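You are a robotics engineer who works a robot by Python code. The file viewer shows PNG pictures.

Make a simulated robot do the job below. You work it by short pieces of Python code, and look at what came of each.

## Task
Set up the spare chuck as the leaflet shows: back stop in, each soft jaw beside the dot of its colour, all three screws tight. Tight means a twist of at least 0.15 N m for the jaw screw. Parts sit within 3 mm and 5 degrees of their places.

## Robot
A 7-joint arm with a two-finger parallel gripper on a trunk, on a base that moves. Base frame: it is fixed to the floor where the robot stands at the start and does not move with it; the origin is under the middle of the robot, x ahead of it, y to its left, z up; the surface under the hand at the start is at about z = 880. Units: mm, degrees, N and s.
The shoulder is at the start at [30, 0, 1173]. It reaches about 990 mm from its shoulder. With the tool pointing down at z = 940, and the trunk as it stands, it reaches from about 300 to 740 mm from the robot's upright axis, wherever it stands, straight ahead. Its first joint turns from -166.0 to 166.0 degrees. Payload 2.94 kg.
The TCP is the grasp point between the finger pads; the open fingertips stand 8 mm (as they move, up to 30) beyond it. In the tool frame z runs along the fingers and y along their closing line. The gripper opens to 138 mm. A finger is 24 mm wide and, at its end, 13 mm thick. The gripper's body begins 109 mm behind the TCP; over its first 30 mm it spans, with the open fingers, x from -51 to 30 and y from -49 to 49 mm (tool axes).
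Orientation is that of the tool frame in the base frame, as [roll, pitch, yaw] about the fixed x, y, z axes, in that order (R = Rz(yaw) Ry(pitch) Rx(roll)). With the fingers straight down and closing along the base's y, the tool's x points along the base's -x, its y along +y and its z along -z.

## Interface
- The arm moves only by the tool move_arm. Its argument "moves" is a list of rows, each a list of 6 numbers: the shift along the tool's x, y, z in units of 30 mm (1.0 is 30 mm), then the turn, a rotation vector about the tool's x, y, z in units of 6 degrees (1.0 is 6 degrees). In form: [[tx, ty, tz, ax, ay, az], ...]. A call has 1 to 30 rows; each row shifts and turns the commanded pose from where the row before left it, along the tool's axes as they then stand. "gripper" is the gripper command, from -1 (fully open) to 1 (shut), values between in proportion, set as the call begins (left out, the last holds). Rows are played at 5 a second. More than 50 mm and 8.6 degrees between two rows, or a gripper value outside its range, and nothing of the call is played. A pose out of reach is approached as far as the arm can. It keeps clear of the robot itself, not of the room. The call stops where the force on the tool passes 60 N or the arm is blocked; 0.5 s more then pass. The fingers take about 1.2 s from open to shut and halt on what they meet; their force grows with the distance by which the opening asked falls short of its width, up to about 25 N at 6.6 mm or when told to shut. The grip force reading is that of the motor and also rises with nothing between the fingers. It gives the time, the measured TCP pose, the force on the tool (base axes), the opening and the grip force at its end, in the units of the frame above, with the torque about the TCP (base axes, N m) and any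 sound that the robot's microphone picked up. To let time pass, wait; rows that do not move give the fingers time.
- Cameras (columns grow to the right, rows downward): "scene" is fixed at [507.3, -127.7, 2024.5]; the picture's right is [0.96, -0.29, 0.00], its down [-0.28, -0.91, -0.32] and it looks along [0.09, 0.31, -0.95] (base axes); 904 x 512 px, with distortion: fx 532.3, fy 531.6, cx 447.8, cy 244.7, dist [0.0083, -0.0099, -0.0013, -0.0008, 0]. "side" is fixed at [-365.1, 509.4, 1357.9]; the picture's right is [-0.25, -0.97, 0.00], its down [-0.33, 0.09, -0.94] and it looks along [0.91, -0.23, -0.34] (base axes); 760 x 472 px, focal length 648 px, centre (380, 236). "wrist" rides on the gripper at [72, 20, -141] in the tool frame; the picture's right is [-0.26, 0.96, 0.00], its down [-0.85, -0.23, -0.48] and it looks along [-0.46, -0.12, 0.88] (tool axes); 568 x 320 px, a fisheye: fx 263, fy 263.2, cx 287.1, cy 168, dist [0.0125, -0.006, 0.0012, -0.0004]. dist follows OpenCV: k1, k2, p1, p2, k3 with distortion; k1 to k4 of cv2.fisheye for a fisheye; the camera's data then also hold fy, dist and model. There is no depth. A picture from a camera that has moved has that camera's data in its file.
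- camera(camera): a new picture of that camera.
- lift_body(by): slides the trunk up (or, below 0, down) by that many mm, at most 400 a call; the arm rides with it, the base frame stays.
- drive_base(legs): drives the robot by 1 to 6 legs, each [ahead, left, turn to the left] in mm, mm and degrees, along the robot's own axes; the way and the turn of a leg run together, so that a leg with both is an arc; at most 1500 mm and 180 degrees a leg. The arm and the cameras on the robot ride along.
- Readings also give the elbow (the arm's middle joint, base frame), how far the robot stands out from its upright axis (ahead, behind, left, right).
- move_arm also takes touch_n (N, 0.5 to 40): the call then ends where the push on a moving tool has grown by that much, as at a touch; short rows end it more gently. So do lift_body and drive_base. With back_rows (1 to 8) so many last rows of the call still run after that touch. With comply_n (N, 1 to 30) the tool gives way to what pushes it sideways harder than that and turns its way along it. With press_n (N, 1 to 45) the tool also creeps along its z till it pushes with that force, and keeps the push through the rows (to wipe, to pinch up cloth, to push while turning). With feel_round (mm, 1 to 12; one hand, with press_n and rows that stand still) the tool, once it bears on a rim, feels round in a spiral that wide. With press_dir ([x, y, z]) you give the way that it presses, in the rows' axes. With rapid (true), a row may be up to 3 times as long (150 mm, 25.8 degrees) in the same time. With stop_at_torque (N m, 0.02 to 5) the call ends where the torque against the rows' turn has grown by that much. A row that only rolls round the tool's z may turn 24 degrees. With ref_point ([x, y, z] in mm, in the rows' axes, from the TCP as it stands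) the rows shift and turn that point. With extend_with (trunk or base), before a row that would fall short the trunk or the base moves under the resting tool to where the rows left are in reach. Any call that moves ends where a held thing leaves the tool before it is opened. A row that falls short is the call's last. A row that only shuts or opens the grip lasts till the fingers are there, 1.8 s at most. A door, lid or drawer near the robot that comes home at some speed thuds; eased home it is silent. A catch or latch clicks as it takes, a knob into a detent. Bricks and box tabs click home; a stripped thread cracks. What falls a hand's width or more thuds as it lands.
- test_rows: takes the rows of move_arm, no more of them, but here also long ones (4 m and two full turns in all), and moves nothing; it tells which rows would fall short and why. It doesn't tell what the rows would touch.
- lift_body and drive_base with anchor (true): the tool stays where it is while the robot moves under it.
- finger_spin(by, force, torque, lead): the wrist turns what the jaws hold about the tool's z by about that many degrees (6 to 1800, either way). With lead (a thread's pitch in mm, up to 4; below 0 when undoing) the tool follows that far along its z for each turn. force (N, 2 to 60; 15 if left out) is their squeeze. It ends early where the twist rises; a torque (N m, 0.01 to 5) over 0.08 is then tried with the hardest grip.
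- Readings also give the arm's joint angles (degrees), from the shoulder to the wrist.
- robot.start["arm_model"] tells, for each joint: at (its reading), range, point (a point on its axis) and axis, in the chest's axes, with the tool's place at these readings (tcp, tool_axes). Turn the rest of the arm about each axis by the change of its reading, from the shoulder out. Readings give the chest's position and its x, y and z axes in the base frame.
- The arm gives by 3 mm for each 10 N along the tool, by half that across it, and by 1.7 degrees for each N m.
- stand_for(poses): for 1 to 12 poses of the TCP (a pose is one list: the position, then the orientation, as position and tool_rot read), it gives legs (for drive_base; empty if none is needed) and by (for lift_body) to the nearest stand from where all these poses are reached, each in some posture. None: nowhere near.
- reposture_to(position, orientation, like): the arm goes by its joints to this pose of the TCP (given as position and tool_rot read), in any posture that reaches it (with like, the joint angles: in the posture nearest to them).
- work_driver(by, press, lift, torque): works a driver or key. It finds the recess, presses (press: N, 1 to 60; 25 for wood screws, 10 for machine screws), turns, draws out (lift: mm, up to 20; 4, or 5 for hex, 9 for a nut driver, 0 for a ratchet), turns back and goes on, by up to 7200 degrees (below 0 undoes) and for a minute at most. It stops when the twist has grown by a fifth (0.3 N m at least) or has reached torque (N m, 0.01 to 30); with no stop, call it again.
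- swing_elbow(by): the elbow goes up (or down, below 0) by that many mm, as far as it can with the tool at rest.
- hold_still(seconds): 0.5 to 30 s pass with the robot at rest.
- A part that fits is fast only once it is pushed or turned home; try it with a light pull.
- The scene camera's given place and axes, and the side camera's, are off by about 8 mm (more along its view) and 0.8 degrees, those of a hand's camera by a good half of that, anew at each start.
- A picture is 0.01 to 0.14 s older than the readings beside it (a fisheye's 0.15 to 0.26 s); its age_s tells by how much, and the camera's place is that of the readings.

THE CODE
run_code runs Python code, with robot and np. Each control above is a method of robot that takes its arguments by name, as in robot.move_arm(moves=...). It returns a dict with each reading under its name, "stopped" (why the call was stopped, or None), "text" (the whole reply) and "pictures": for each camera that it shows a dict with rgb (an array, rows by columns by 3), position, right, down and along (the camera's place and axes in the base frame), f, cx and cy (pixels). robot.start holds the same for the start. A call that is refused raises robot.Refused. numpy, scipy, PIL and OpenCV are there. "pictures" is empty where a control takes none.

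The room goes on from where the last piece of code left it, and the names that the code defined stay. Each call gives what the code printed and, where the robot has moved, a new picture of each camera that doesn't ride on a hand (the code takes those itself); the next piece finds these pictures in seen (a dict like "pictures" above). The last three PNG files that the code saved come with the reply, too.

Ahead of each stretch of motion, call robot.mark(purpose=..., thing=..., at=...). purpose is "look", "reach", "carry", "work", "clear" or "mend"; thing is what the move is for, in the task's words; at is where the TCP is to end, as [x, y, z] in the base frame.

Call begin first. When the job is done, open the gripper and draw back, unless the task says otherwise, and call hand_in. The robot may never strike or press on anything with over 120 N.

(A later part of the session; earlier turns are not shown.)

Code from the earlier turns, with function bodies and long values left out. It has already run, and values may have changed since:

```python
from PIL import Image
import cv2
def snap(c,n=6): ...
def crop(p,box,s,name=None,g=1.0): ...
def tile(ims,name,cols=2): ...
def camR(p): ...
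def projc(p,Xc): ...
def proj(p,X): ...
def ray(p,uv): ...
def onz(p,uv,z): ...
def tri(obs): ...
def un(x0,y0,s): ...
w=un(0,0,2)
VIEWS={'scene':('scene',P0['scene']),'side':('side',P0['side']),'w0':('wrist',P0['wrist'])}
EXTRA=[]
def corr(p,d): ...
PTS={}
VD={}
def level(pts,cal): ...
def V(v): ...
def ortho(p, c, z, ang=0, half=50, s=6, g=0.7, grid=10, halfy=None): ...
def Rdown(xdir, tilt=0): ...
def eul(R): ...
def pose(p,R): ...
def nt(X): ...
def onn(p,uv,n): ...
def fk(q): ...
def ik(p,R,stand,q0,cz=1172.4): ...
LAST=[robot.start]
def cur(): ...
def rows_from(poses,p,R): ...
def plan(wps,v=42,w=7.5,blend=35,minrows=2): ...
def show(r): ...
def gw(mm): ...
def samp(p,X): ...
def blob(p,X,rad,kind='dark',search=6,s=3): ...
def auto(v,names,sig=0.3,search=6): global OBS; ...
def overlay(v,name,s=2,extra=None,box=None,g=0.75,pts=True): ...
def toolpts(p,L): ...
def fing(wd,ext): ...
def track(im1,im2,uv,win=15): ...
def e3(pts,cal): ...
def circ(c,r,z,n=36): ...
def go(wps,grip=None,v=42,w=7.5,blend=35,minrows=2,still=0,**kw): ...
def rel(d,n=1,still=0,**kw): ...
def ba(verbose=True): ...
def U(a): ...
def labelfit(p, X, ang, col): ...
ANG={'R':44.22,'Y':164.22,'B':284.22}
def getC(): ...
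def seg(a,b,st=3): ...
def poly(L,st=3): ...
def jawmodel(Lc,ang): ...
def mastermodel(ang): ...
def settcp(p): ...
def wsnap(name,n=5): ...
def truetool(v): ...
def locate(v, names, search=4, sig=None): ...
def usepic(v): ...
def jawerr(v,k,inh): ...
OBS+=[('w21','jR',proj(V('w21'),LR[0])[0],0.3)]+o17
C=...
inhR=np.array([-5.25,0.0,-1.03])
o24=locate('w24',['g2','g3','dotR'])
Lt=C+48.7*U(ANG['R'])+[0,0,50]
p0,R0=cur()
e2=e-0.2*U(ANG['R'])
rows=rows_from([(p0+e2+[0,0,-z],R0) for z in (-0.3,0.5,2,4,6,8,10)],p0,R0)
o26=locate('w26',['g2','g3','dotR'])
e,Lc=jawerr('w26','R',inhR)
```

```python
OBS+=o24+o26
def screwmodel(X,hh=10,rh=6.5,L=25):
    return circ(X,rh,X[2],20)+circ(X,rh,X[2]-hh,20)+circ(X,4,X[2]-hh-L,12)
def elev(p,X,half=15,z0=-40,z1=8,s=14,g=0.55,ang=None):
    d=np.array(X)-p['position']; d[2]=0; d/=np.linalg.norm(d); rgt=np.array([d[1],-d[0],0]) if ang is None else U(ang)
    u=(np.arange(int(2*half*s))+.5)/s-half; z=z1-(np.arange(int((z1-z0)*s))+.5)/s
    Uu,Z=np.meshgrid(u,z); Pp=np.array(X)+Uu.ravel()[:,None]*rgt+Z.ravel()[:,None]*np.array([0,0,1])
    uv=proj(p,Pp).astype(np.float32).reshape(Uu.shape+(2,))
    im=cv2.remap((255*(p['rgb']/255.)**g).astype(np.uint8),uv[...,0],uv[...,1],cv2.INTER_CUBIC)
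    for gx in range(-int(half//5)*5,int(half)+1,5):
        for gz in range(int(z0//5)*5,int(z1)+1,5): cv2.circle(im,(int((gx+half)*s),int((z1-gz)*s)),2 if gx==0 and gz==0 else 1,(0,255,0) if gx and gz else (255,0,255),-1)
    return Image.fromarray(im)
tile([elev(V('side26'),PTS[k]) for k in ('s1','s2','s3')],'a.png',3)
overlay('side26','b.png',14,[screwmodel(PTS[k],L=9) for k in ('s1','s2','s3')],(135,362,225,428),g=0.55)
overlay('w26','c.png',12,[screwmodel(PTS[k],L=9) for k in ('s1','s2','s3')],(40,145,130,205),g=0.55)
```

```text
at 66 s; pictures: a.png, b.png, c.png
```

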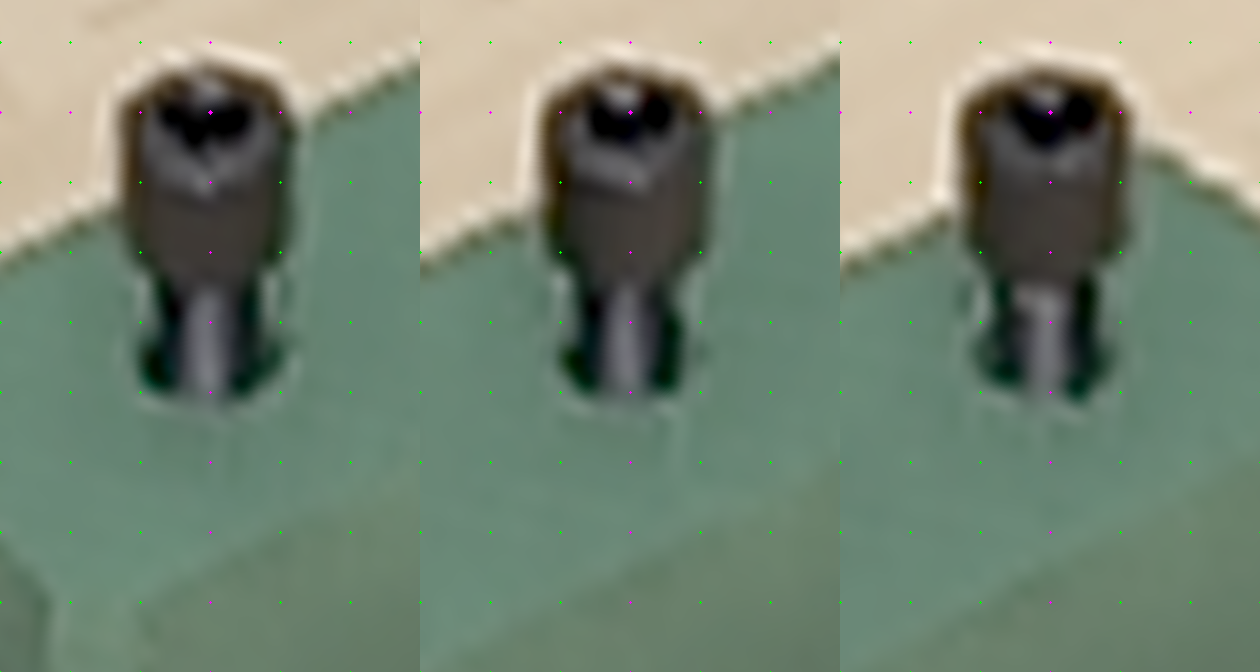

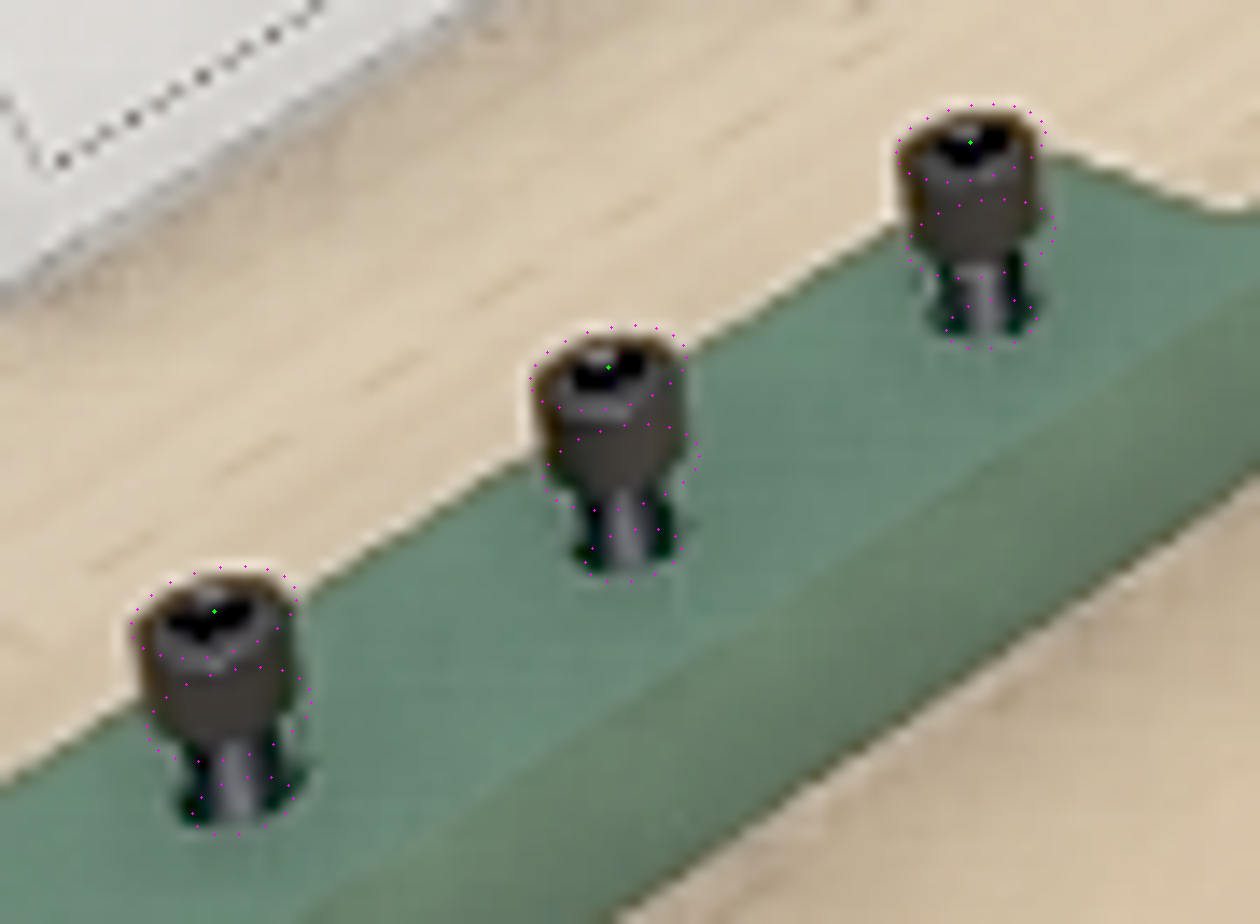

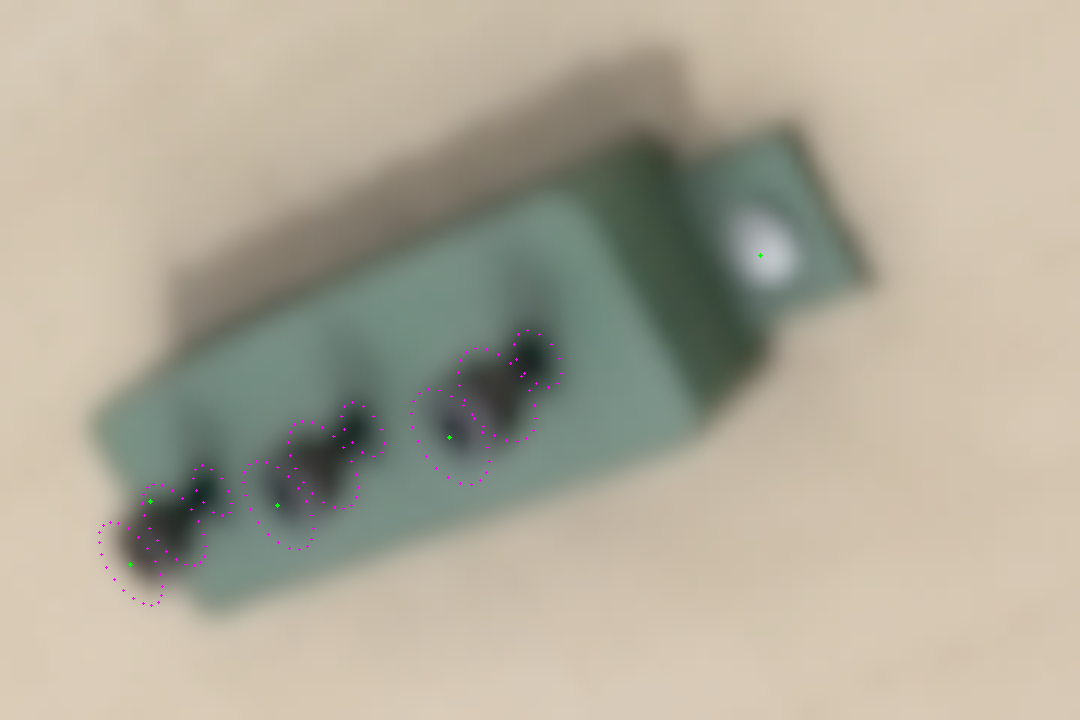

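```python
OFF=7.0
robot.mark(purpose='clear',thing='red soft jaw',at=[595,335,1021])
show(robot.move_arm(moves=[[0.]*6],gripper=gw(52)))
p0,R0=cur(); RS=Rdown(314.2)
g=PTS['s3']-OFF*RS[:,0]
wps=[(p0+[0,0,60],Rdown(42)),([g[0]+45,g[1]-50,1040],Rdown(330)),([g[0],g[1],965],RS)]
t=robot.test_rows(moves=plan(wps))['text']; print(t)
if t.startswith('every'):
    robot.mark(purpose='reach',thing='jaw screw',at=[float(g[0]),float(g[1]),938])
    go(wps,blend=25,still=2)
    wsnap('w27'); overlay('w27','a.png',2)
    overlay('w27','b.png',8,[screwmodel(PTS[k],8,L=9.5) for k in ('s1','s2','s3')],(230,100,350,220),g=0.55)
    VIEWS['side27']=('side',snap('side')); overlay('side27','c.png',9,[toolpts(VIEWS['w27'][1],fing(52,28.5))],(140,290,250,400),g=0.55)
```

```text
time_s: 66.4 | position: [594.7, 333.8, 1019.6] | tool_rot: [180.0, 0.0, 44.1] | ft_force: [-0.1, 0.1, 0.3] | mean force: [-0.09, 0.24, -0.06] | ft_torque: [0.0, -0.02, -0.03] | gripper_width: 51.8 | finger_force: 0.1 | joint angles: [38.6, 71.8, 94.8, 108.5, -71.2, 88.6, -109.9] | joints allow a turn about the tool's z of: [330.0, -60.0] | chest position: [351.8, -84.8, 1175.6]
every row is in reach
time_s: 70.1 | position: [378.0, 562.4, 962.6] | tool_rot: [-179.8, -0.1, -45.6] | ft_force: [-0.5, -1.1, 0.2] | mean force: [0.33, 0.35, -0.03] | ft_torque: [-0.03, -0.01, 0.04] | gripper_width: 51.8 | finger_force: 0.0 | joint angles: [-14.6, 70.9, 70.0, 67.3, -64.5, 80.2, -14.3] | joints allow a turn about the tool's z of: [240.0, -160.0] | chest position: [351.7, -84.8, 1175.2]
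w27 tcp by picture [380.05 562.7  963.26] [-179.85   -0.15  -45.62]
at 70 s; pictures: scene, side, a.png, b.png, c.png
```

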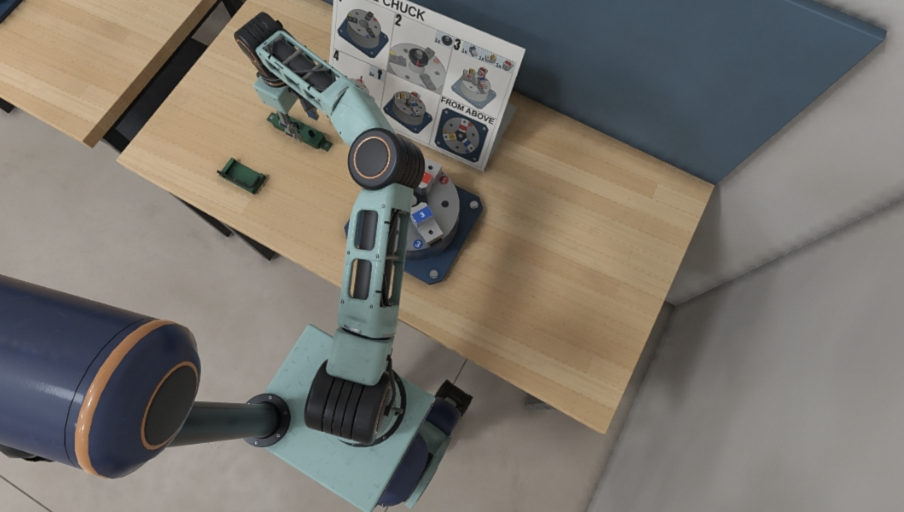

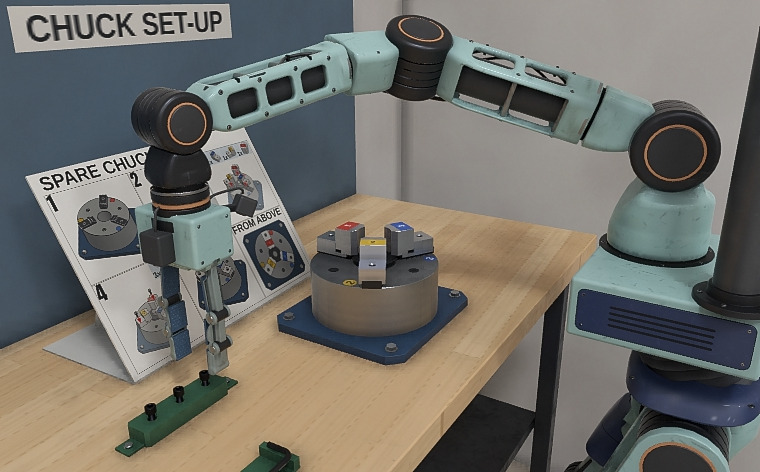

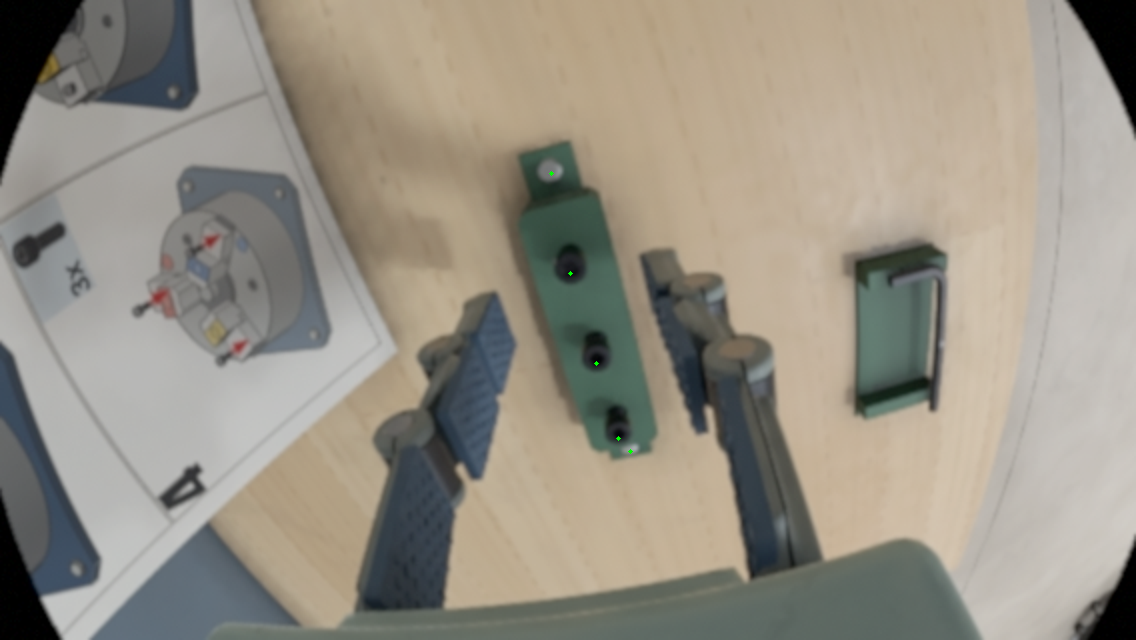

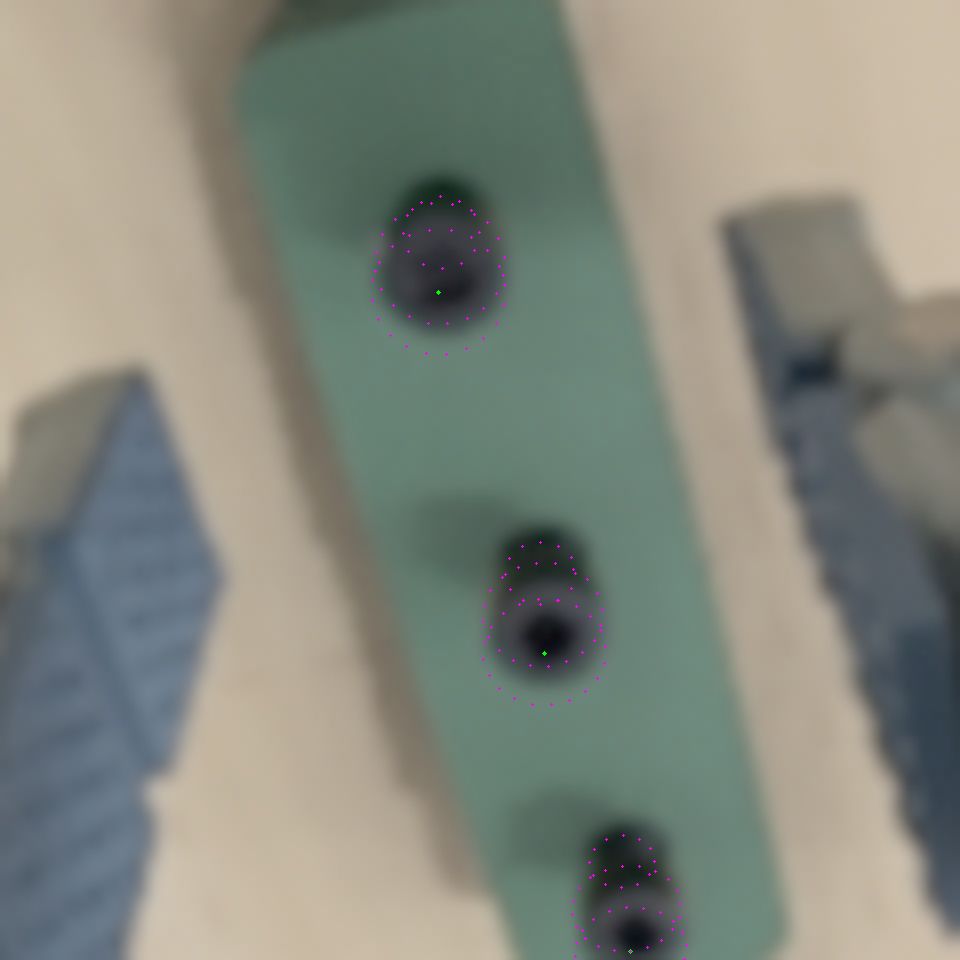

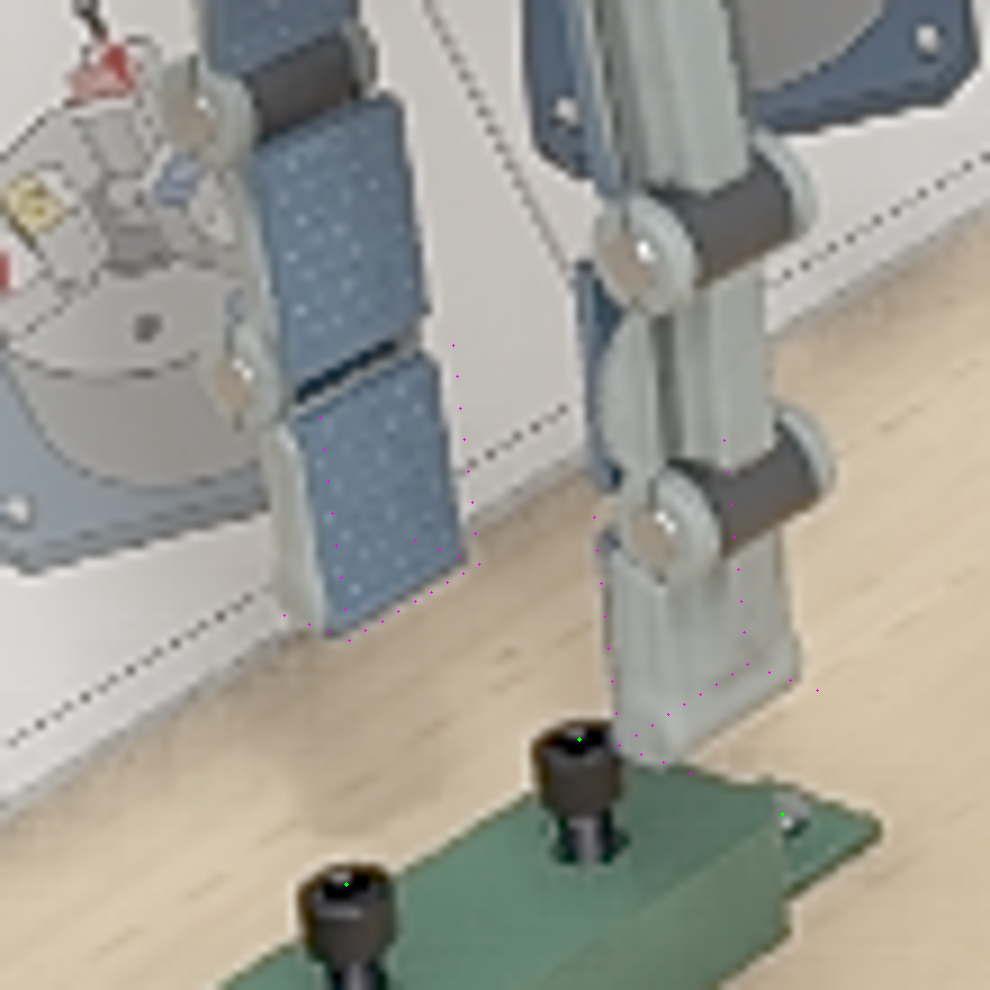

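```python
u8=un(230,100,8); u9=un(140,290,9)
OBS+=[('w27','s3',u8(442,275),0.3),('w27','s2',u8(546,636),0.3),('w27','s1',u8(636,934),0.3),('w27','rivR',w(549.5,170),0.4)]
u10=un(135,362,14)
OBS=[o for o in OBS if not(o[0]=='side' and o[1] in('s1','s2','s3'))]+[('side','s1',u10(211,620),0.3),('side','s2',u10(608,375),0.3),('side','s3',u10(969,147),0.3)]
def e4(pts,cal):
    r=[]
    for X,uv in [([-12,-26,27.5],u9(333,638)),([12,-26,27.5],u9(468,560))]:
        r+=list((proj(corr(VIEWS['side27'][1],cal['side']),toolpts(VIEWS['w27'][1],[X]))[0]-uv)/np.array([.8,1.2]))
    return r
EXTRA.append(e4)
ba(['jR','s1','s2','s3']); C=getC(); print(C)
overlay('w27','b.png',7,[screwmodel(PTS[k],8,L=9.5) for k in ('s1','s2','s3')],(230,100,350,230),g=0.55)
print(truetool('w27')[0])
```

```text
w0 tcp err [-0.53  0.06  0.37 -0.09 -0.03  0.01]
w1 tcp err [ 0.64 -0.63  0.1   0.07  0.11  0.05]
w2b tcp err [ 0.51  0.3  -0.1  -0.01  0.01  0.07]
w3 tcp err [ 0.03 -0.32 -0.02  0.    0.   -0.  ]
w4 tcp err [-0.5  -0.09 -0.23 -0.01 -0.01  0.01]
w5 tcp err [-0.32 -1.02 -0.13  0.05 -0.08 -0.01]
w7 tcp err [-0.43  0.61 -0.01  0.01  0.   -0.06]
w8 tcp err [-0.09  0.01  0.   -0.   -0.   -0.  ]
w9 tcp err [ 0.09  0.24  0.01 -0.    0.   -0.  ]
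w11 tcp err [-0.1  -0.05 -0.7   0.03 -0.05 -0.02]
w14 tcp err [ 0.1   0.25  0.02 -0.01  0.    0.  ]
w17 tcp err [-0.12  0.36  0.34 -0.   -0.01  0.05]
w21 tcp err [ 0.41 -0.55  0.39  0.01 -0.04 -0.03]
w24 tcp err [ 0.11 -0.06 -0.3  -0.02  0.04 -0.06]
w26 tcp err [ 0.86 -0.24  0.25  0.02  0.03 -0.04]
w27 tcp err [ 0.06  0.84 -0.16 -0.03 -0.    0.06]
scene [ 2.8   0.84 14.6  -1.25 -0.13 -0.14] +- [2.16 2.58 1.27 0.13 0.11 0.05]
side [-7.1  -1.71  8.12  0.01 -0.41  0.18] +- [1.37 1.42 1.37 0.07 0.07 0.08]
wrist [ 1.04 -0.72 -5.46  0.29 -0.35  0.06] +- [0.33 0.47 0.64 0.08 0.07 0.07]
jR [832.19 321.42 925.77] +- [0.45 0.4  0.8 ]
s1 [325.42 619.49 917.62] +- [0.55 0.52 0.8 ]
s2 [354.82 589.52 917.63] +- [0.5  0.47 0.8 ]
s3 [384.01 559.33 917.67] +- [0.46 0.43 0.8 ]
[556.61 297.41 972.9 ]
[379.67 563.25 963.8 ]
at 70 s; pictures: b.png
```

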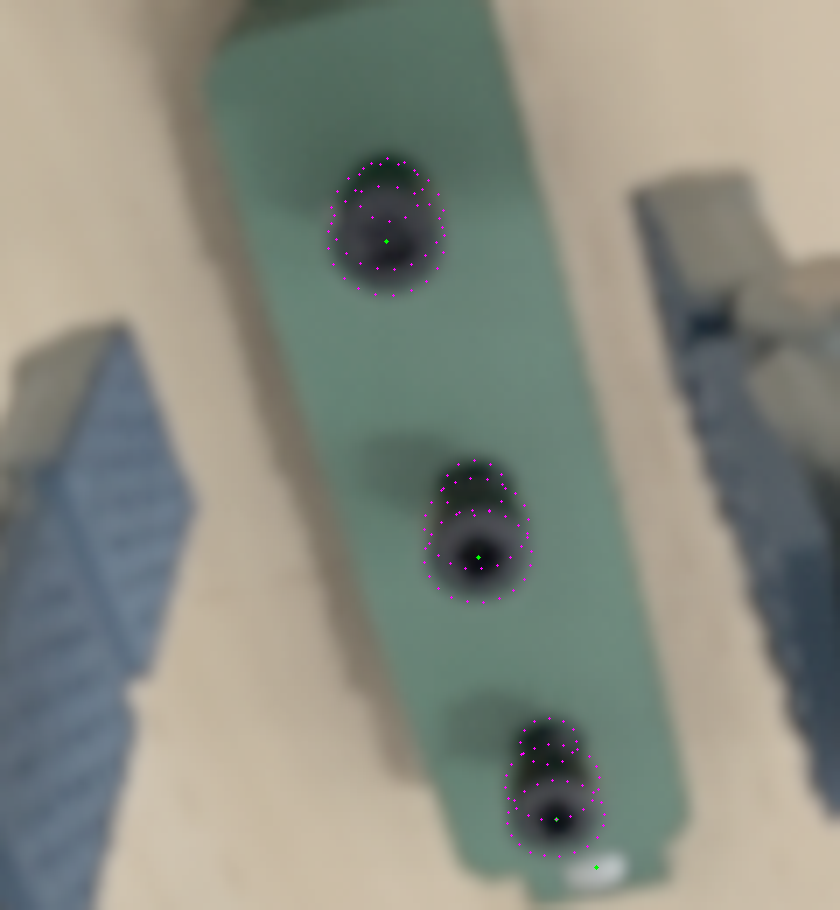

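```python
def usetrue(v):
    t,R=truetool(v); LAST[0]=dict(LAST[0],position=list(t),tool_rot=list(eul(R)))
usetrue('w27'); OFF=6.5
g=PTS['s3']-OFF*RS[:,0]+[0,0,20]
go([(g,RS)],grip=gw(26),v=10,still=2)
wsnap('w28'); VD['w28']=VD['w27']
t,R=truetool('w28'); print(t,R.T@(PTS['s3']-t))
overlay('w28','b.png',7,[screwmodel(PTS[k],8,L=9.5) for k in ('s1','s2','s3')],(230,100,350,230),g=0.55)
VIEWS['side28']=('side',snap('side')); overlay('side28','c.png',11,[np.array(fing(26,29))@R.T+t],(160,320,250,405),g=0.55)
```

```text
time_s: 71.4 | position: [377.2, 565.1, 938.4] | tool_rot: [-179.8, -0.1, -45.6] | ft_force: [0.6, 0.1, 0.6] | mean force: [0.29, 0.27, 0.26] | ft_torque: [-0.03, 0.04, -0.02] | gripper_width: 25.6 | finger_force: 0.0 | joint angles: [-14.9, 73.4, 69.7, 67.2, -66.7, 78.7, -13.7] | joints allow a turn about the tool's z of: [240.0, -160.0] | chest position: [351.8, -84.9, 1175.3]
w28 tcp by picture [377.58 565.9  937.85] [-179.83   -0.09  -45.54]
[377.2  566.45 938.39] [ 9.82  0.18 20.73]
at 71 s; pictures: scene, side, b.png, c.png
```

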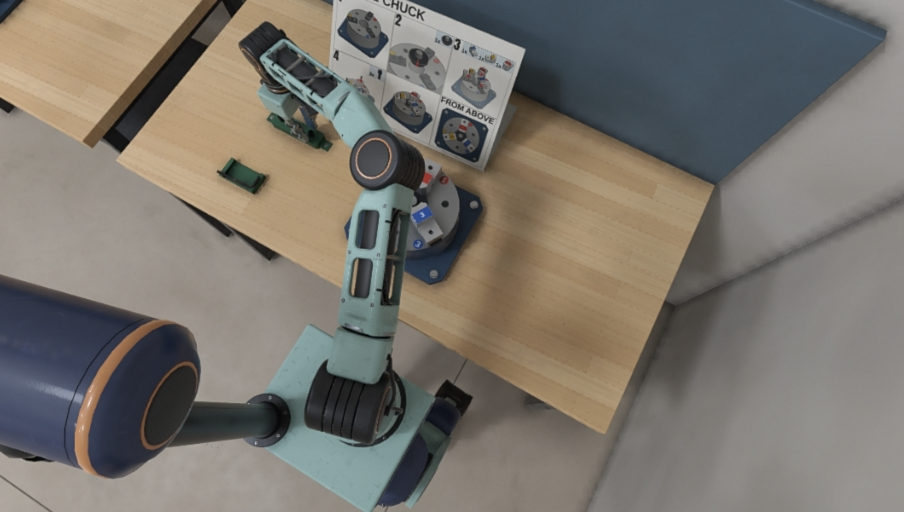

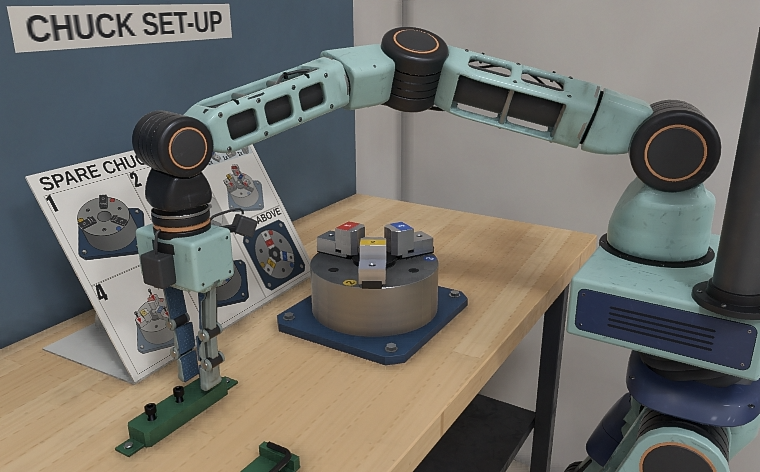

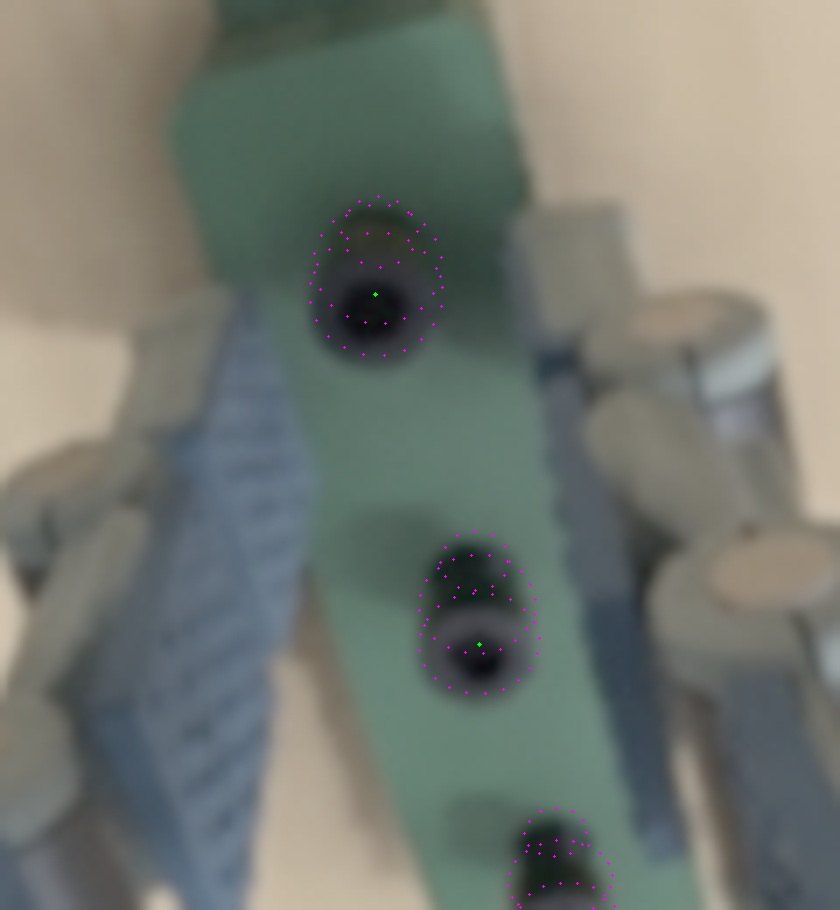

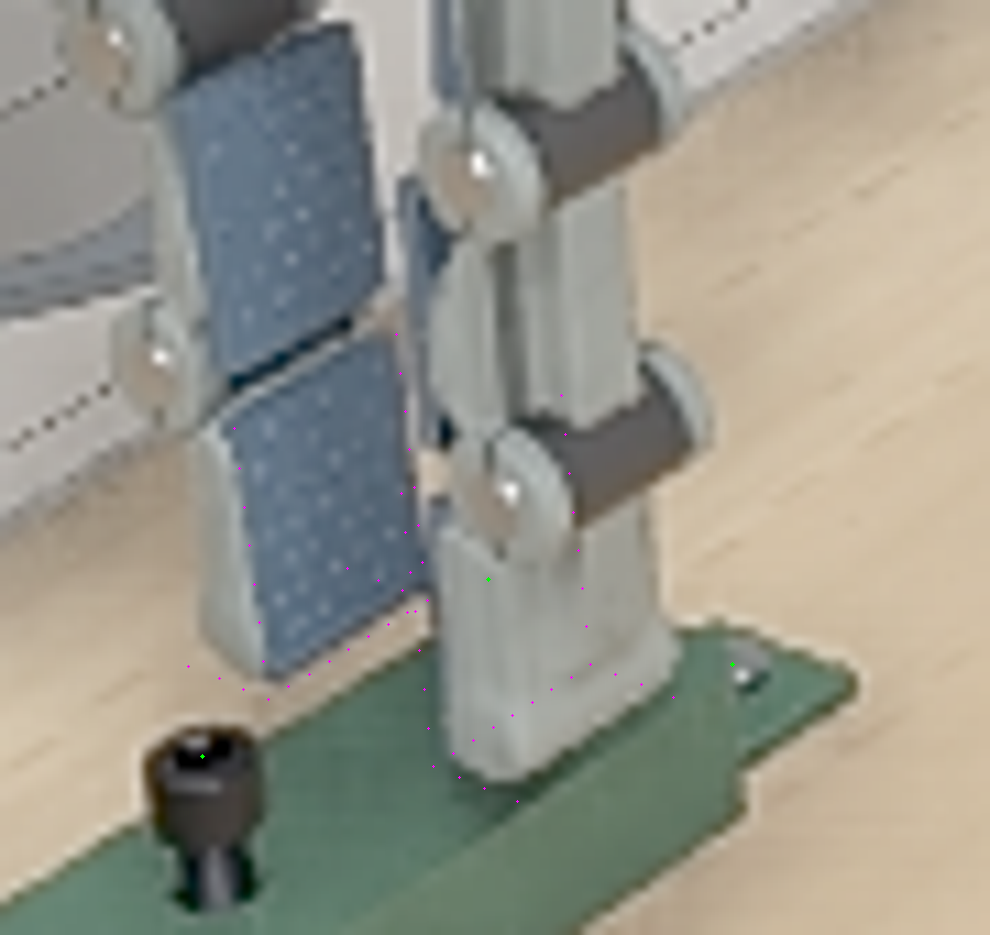

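```python
def trel(d,n=1,still=0,**kw):
    return show(robot.move_arm(moves=[[d[0]/30/n,d[1]/30/n,d[2]/30/n,0,0,0]]*n+[[0.]*6]*still,**kw))
trel([2.5,0,2.0])
show(robot.move_arm(moves=[[0.]*6]*2,gripper=1))
wsnap('w29'); VD['w29']=VD['w27']*0.3
t,R=truetool('w29'); print(t,R.T@(PTS['s3']-t))
overlay('w29','b.png',7,[screwmodel(PTS[k],8,L=9.5) for k in ('s1','s2','s3')],(230,100,350,230),g=0.55)
```

```text
time_s: 72.0 | position: [380.6, 563.7, 936.6] | tool_rot: [-179.8, -0.1, -45.6] | ft_force: [-0.4, -0.9, 0.3] | ft_torque: [0.01, 0.01, -0.02] | gripper_width: 25.6 | finger_force: 0.1 | joint angles: [-14.5, 73.4, 69.6, 67.8, -66.7, 78.4, -13.6] | joints allow a turn about the tool's z of: [240.0, -160.0] | chest position: [351.9, -84.9, 1175.3]
time_s: 72.7 | position: [380.0, 563.7, 935.8] | tool_rot: [-179.8, -0.1, -45.6] | ft_force: [-0.7, -0.1, 0.6] | mean force: [0.09, 0.05, 0.02] | ft_torque: [0.01, 0.03, -0.02] | gripper_width: 13.2 | finger_force: 24.8 | joint angles: [-14.6, 73.5, 69.5, 67.5, -66.7, 78.5, -13.8] | joints allow a turn about the tool's z of: [240.0, -160.0] | chest position: [351.8, -84.8, 1175.3]
w29 tcp by picture [380.65 563.79 936.45] [-179.75   -0.19  -45.59]
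[380.53 563.96 936.61] [ 5.68  0.84 18.96]
at 73 s; pictures: scene, side, b.png
```

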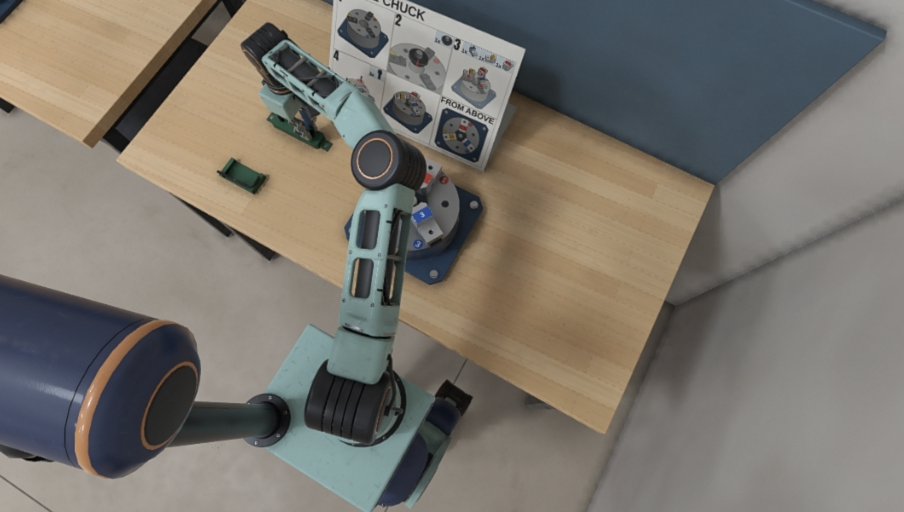

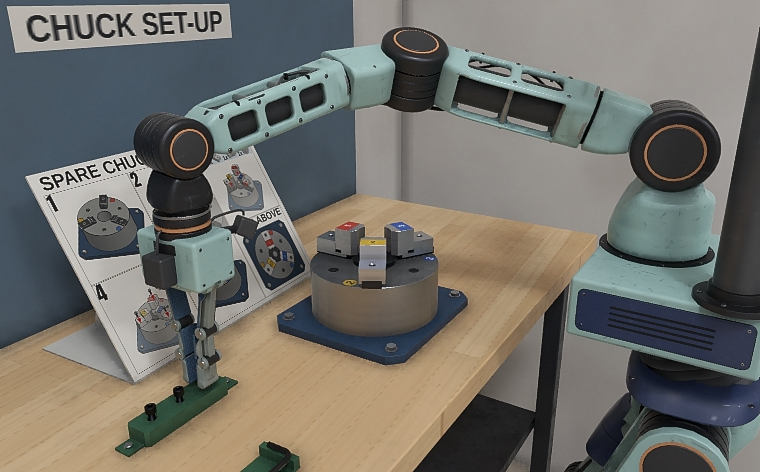

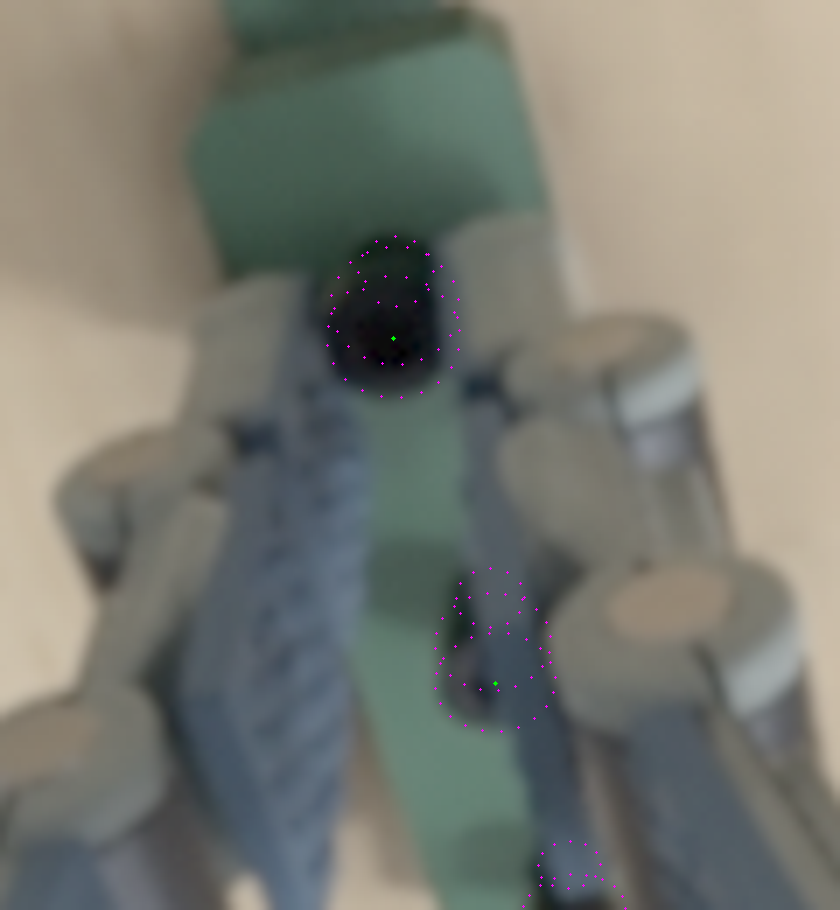

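```python
HOLE={k:C+81.7*U(ANG[k])+[0,0,28] for k in 'RYB'}
inS=np.array([5.8,0.1,19.0])
usetrue('w29'); p0,R0=cur(); Rh=Rdown(269.2); t=HOLE['R']-Rh@inS+[0,0,33+8]
robot.mark(purpose='carry',thing='jaw screw',at=[float(t[0]),float(t[1]),1034])
wps=[(p0+[0,0,55],R0),([530,440,1090],Rdown(285)),(np.r_[t[:2],1088],Rh),(t,Rh)]
go(wps,blend=25,still=3)
wsnap('w30'); overlay('w30','a.png',2)
overlay('w30','b.png',9,None,(240,90,340,190),g=0.45,pts=False)
VIEWS['side30']=('side',snap('side')); 
tt_,R=truetool('w30')
overlay('side30','c.png',16,[screwmodel(tt_+R@inS,8,L=25),circ(HOLE['R'],4.5,HOLE['R'][2],12)],(300,195,370,260),g=0.55,pts=False)
```

```text
time_s: 75.6 | position: [614.2, 358.7, 1060.9] | tool_rot: [179.7, 0.2, -90.5] | ft_force: [-0.7, -0.3, 0.1] | mean force: [0.0, 0.1, -0.74] | ft_torque: [0.0, 0.01, -0.02] | gripper_width: 13.2 | finger_force: 24.6 | joint angles: [35.0, 51.3, 79.8, 99.2, -51.9, 76.1, 10.3] | joints allow a turn about the tool's z of: [190.0, -190.0] | chest position: [351.8, -84.8, 1176.1]
w30 tcp by picture [ 615.52  359.31 1061.  ] [179.7    0.16 -90.53]
at 76 s; pictures: scene, side, a.png, b.png, c.png
```

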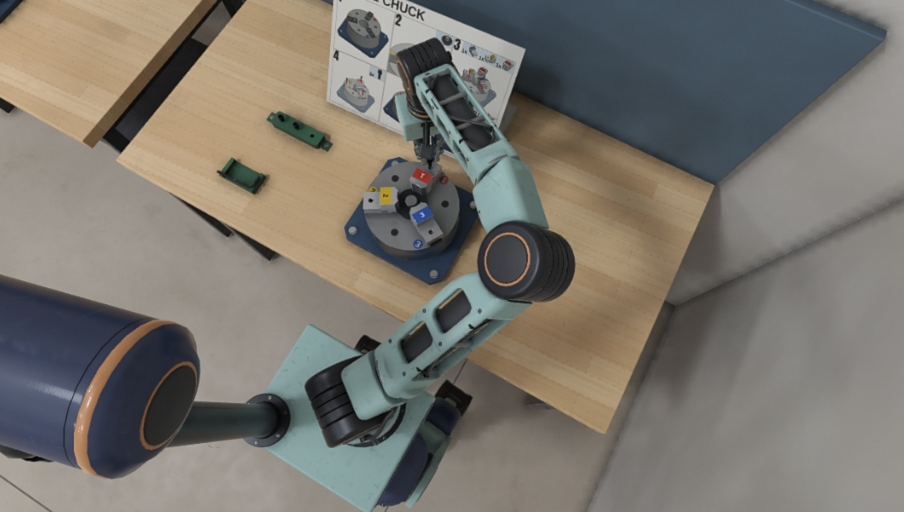

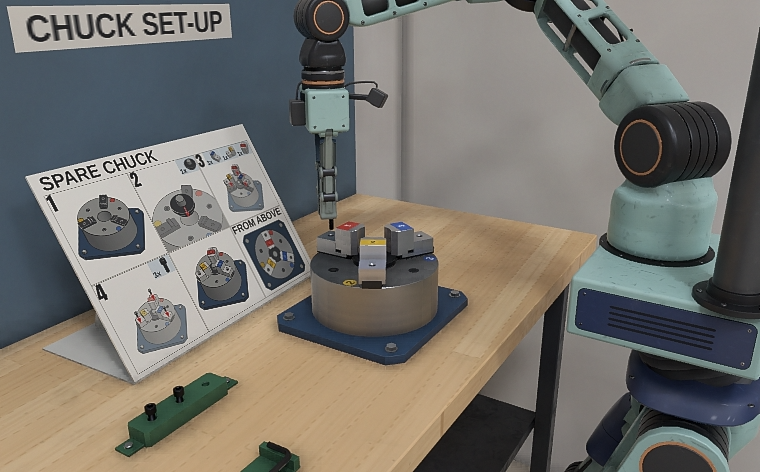

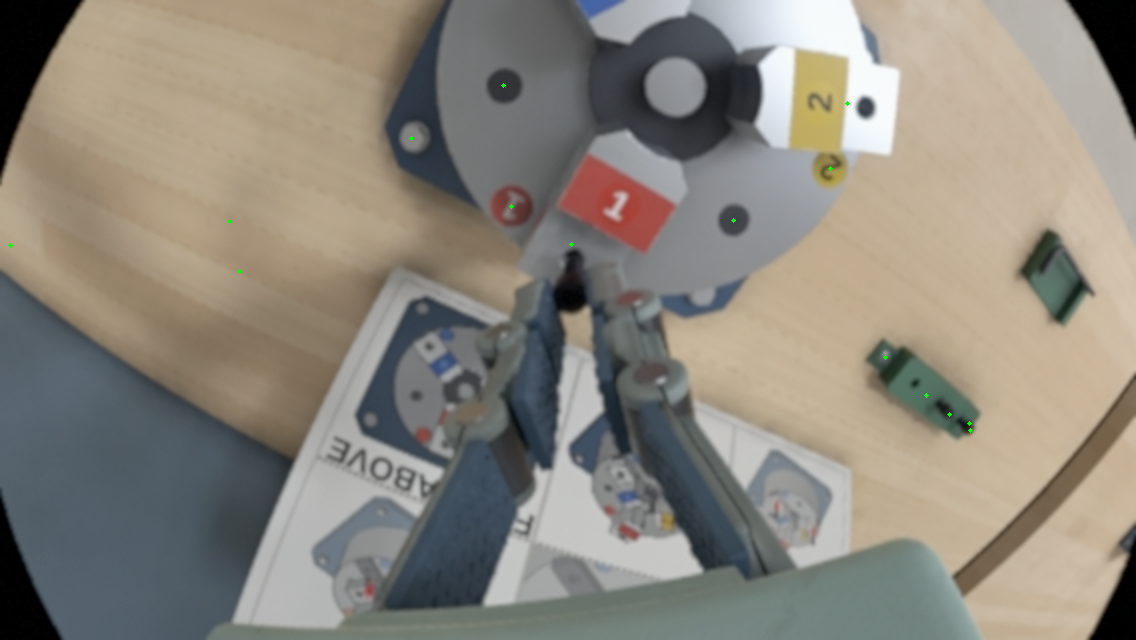

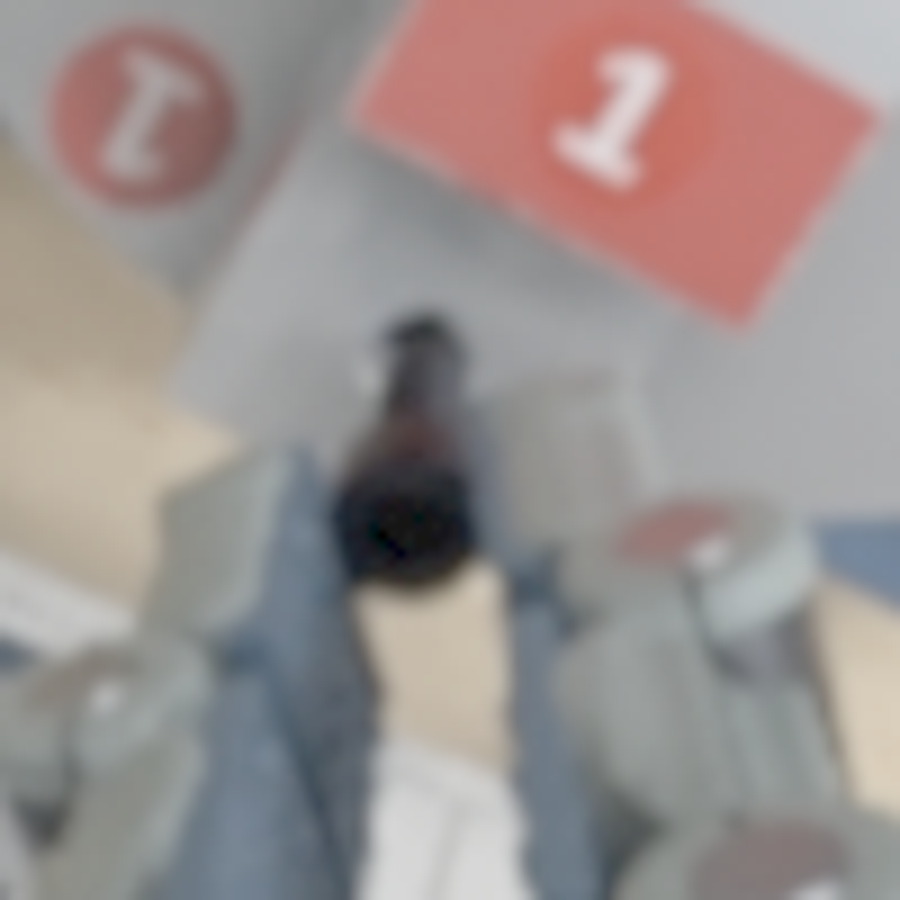

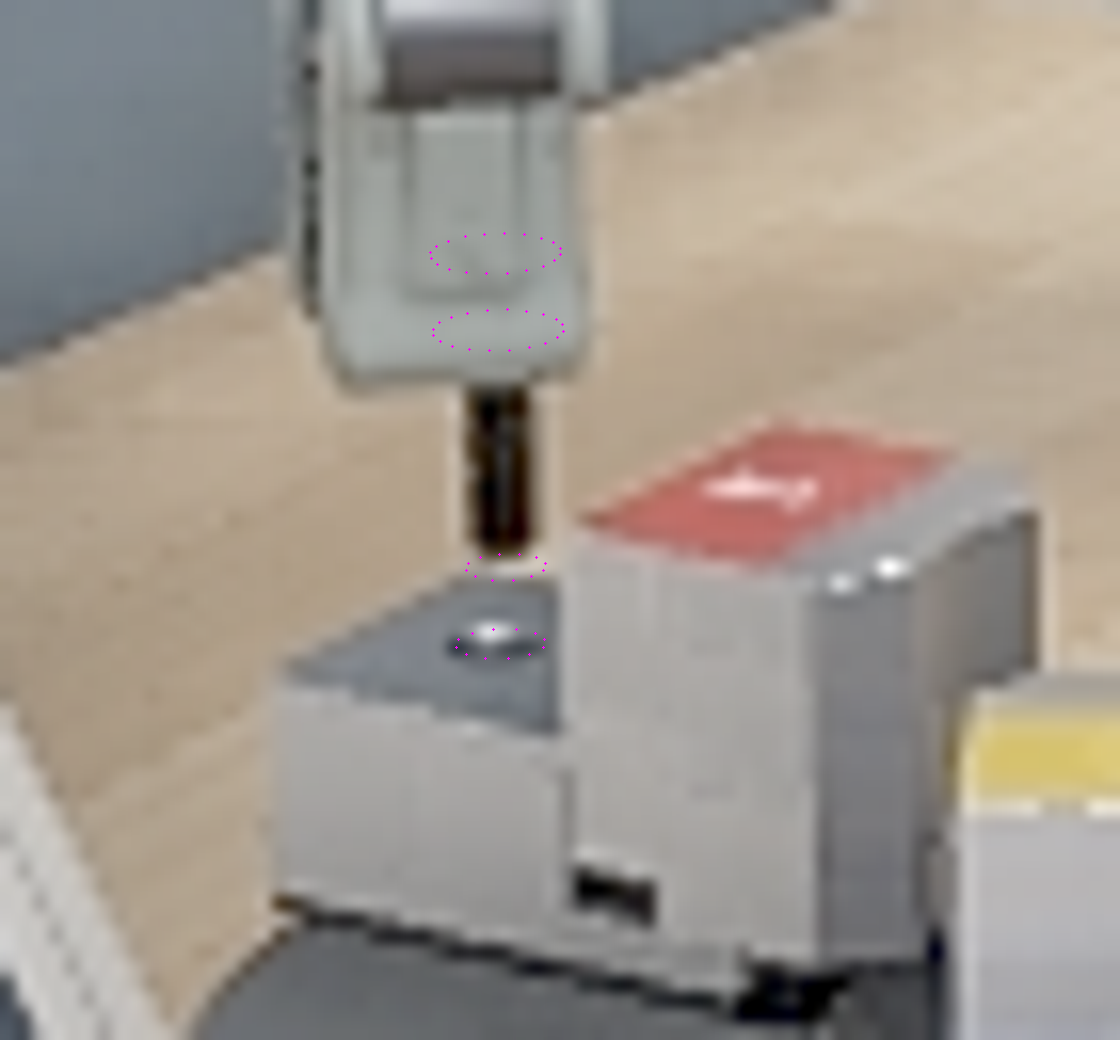

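```python
o30=locate('w30',['g1','g3','dotR'])
t,R=truetool('w30'); tip=t+R@(inS+[0,0,30.5]); print('tip',tip,'hole',HOLE['R'],R.T@(HOLE['R']-tip))
for k in 'RY':
    L=labelfit(V('w30'),C+48.7*U(ANG[k])+[0,0,50],ANG[k],k); d=L[0]-C; print(k,d@U(ANG[k]),d@U(ANG[k]+90),L[1:])
Yh,_=blob(V('w30'),HOLE['Y'],4.5,'dark',3); print(Yh-HOLE['Y'])
overlay('w30','b.png',14,[screwmodel(t+R@inS,8,L=22.5),circ(HOLE['R'],4.5,HOLE['R'][2],24),jawmodel(C+48.7*U(ANG['R'])+[0,0,50],ANG['R'])],(250,100,330,170),g=0.6,pts=False)
```

```text
locate w30 px [-0.   0.1 -0.1 -0.2  0.1  0.1] shift [ 0.22 -0.41  0.2 ]
tip [ 615.33  353.23 1011.68] hole [ 615.16  354.39 1000.9 ] [-1.13  0.13 10.79]
R 48.92780816154818 -0.05713901743566785 (np.float64(44.762674511561656), array([21.59, 36.52]))
Y 49.13304807094841 -2.2167401005478746 (np.float64(172.30869845938847), array([20.98, 40.87]))
[ 0.2  -0.36  0.  ]
at 76 s; pictures: b.png
```

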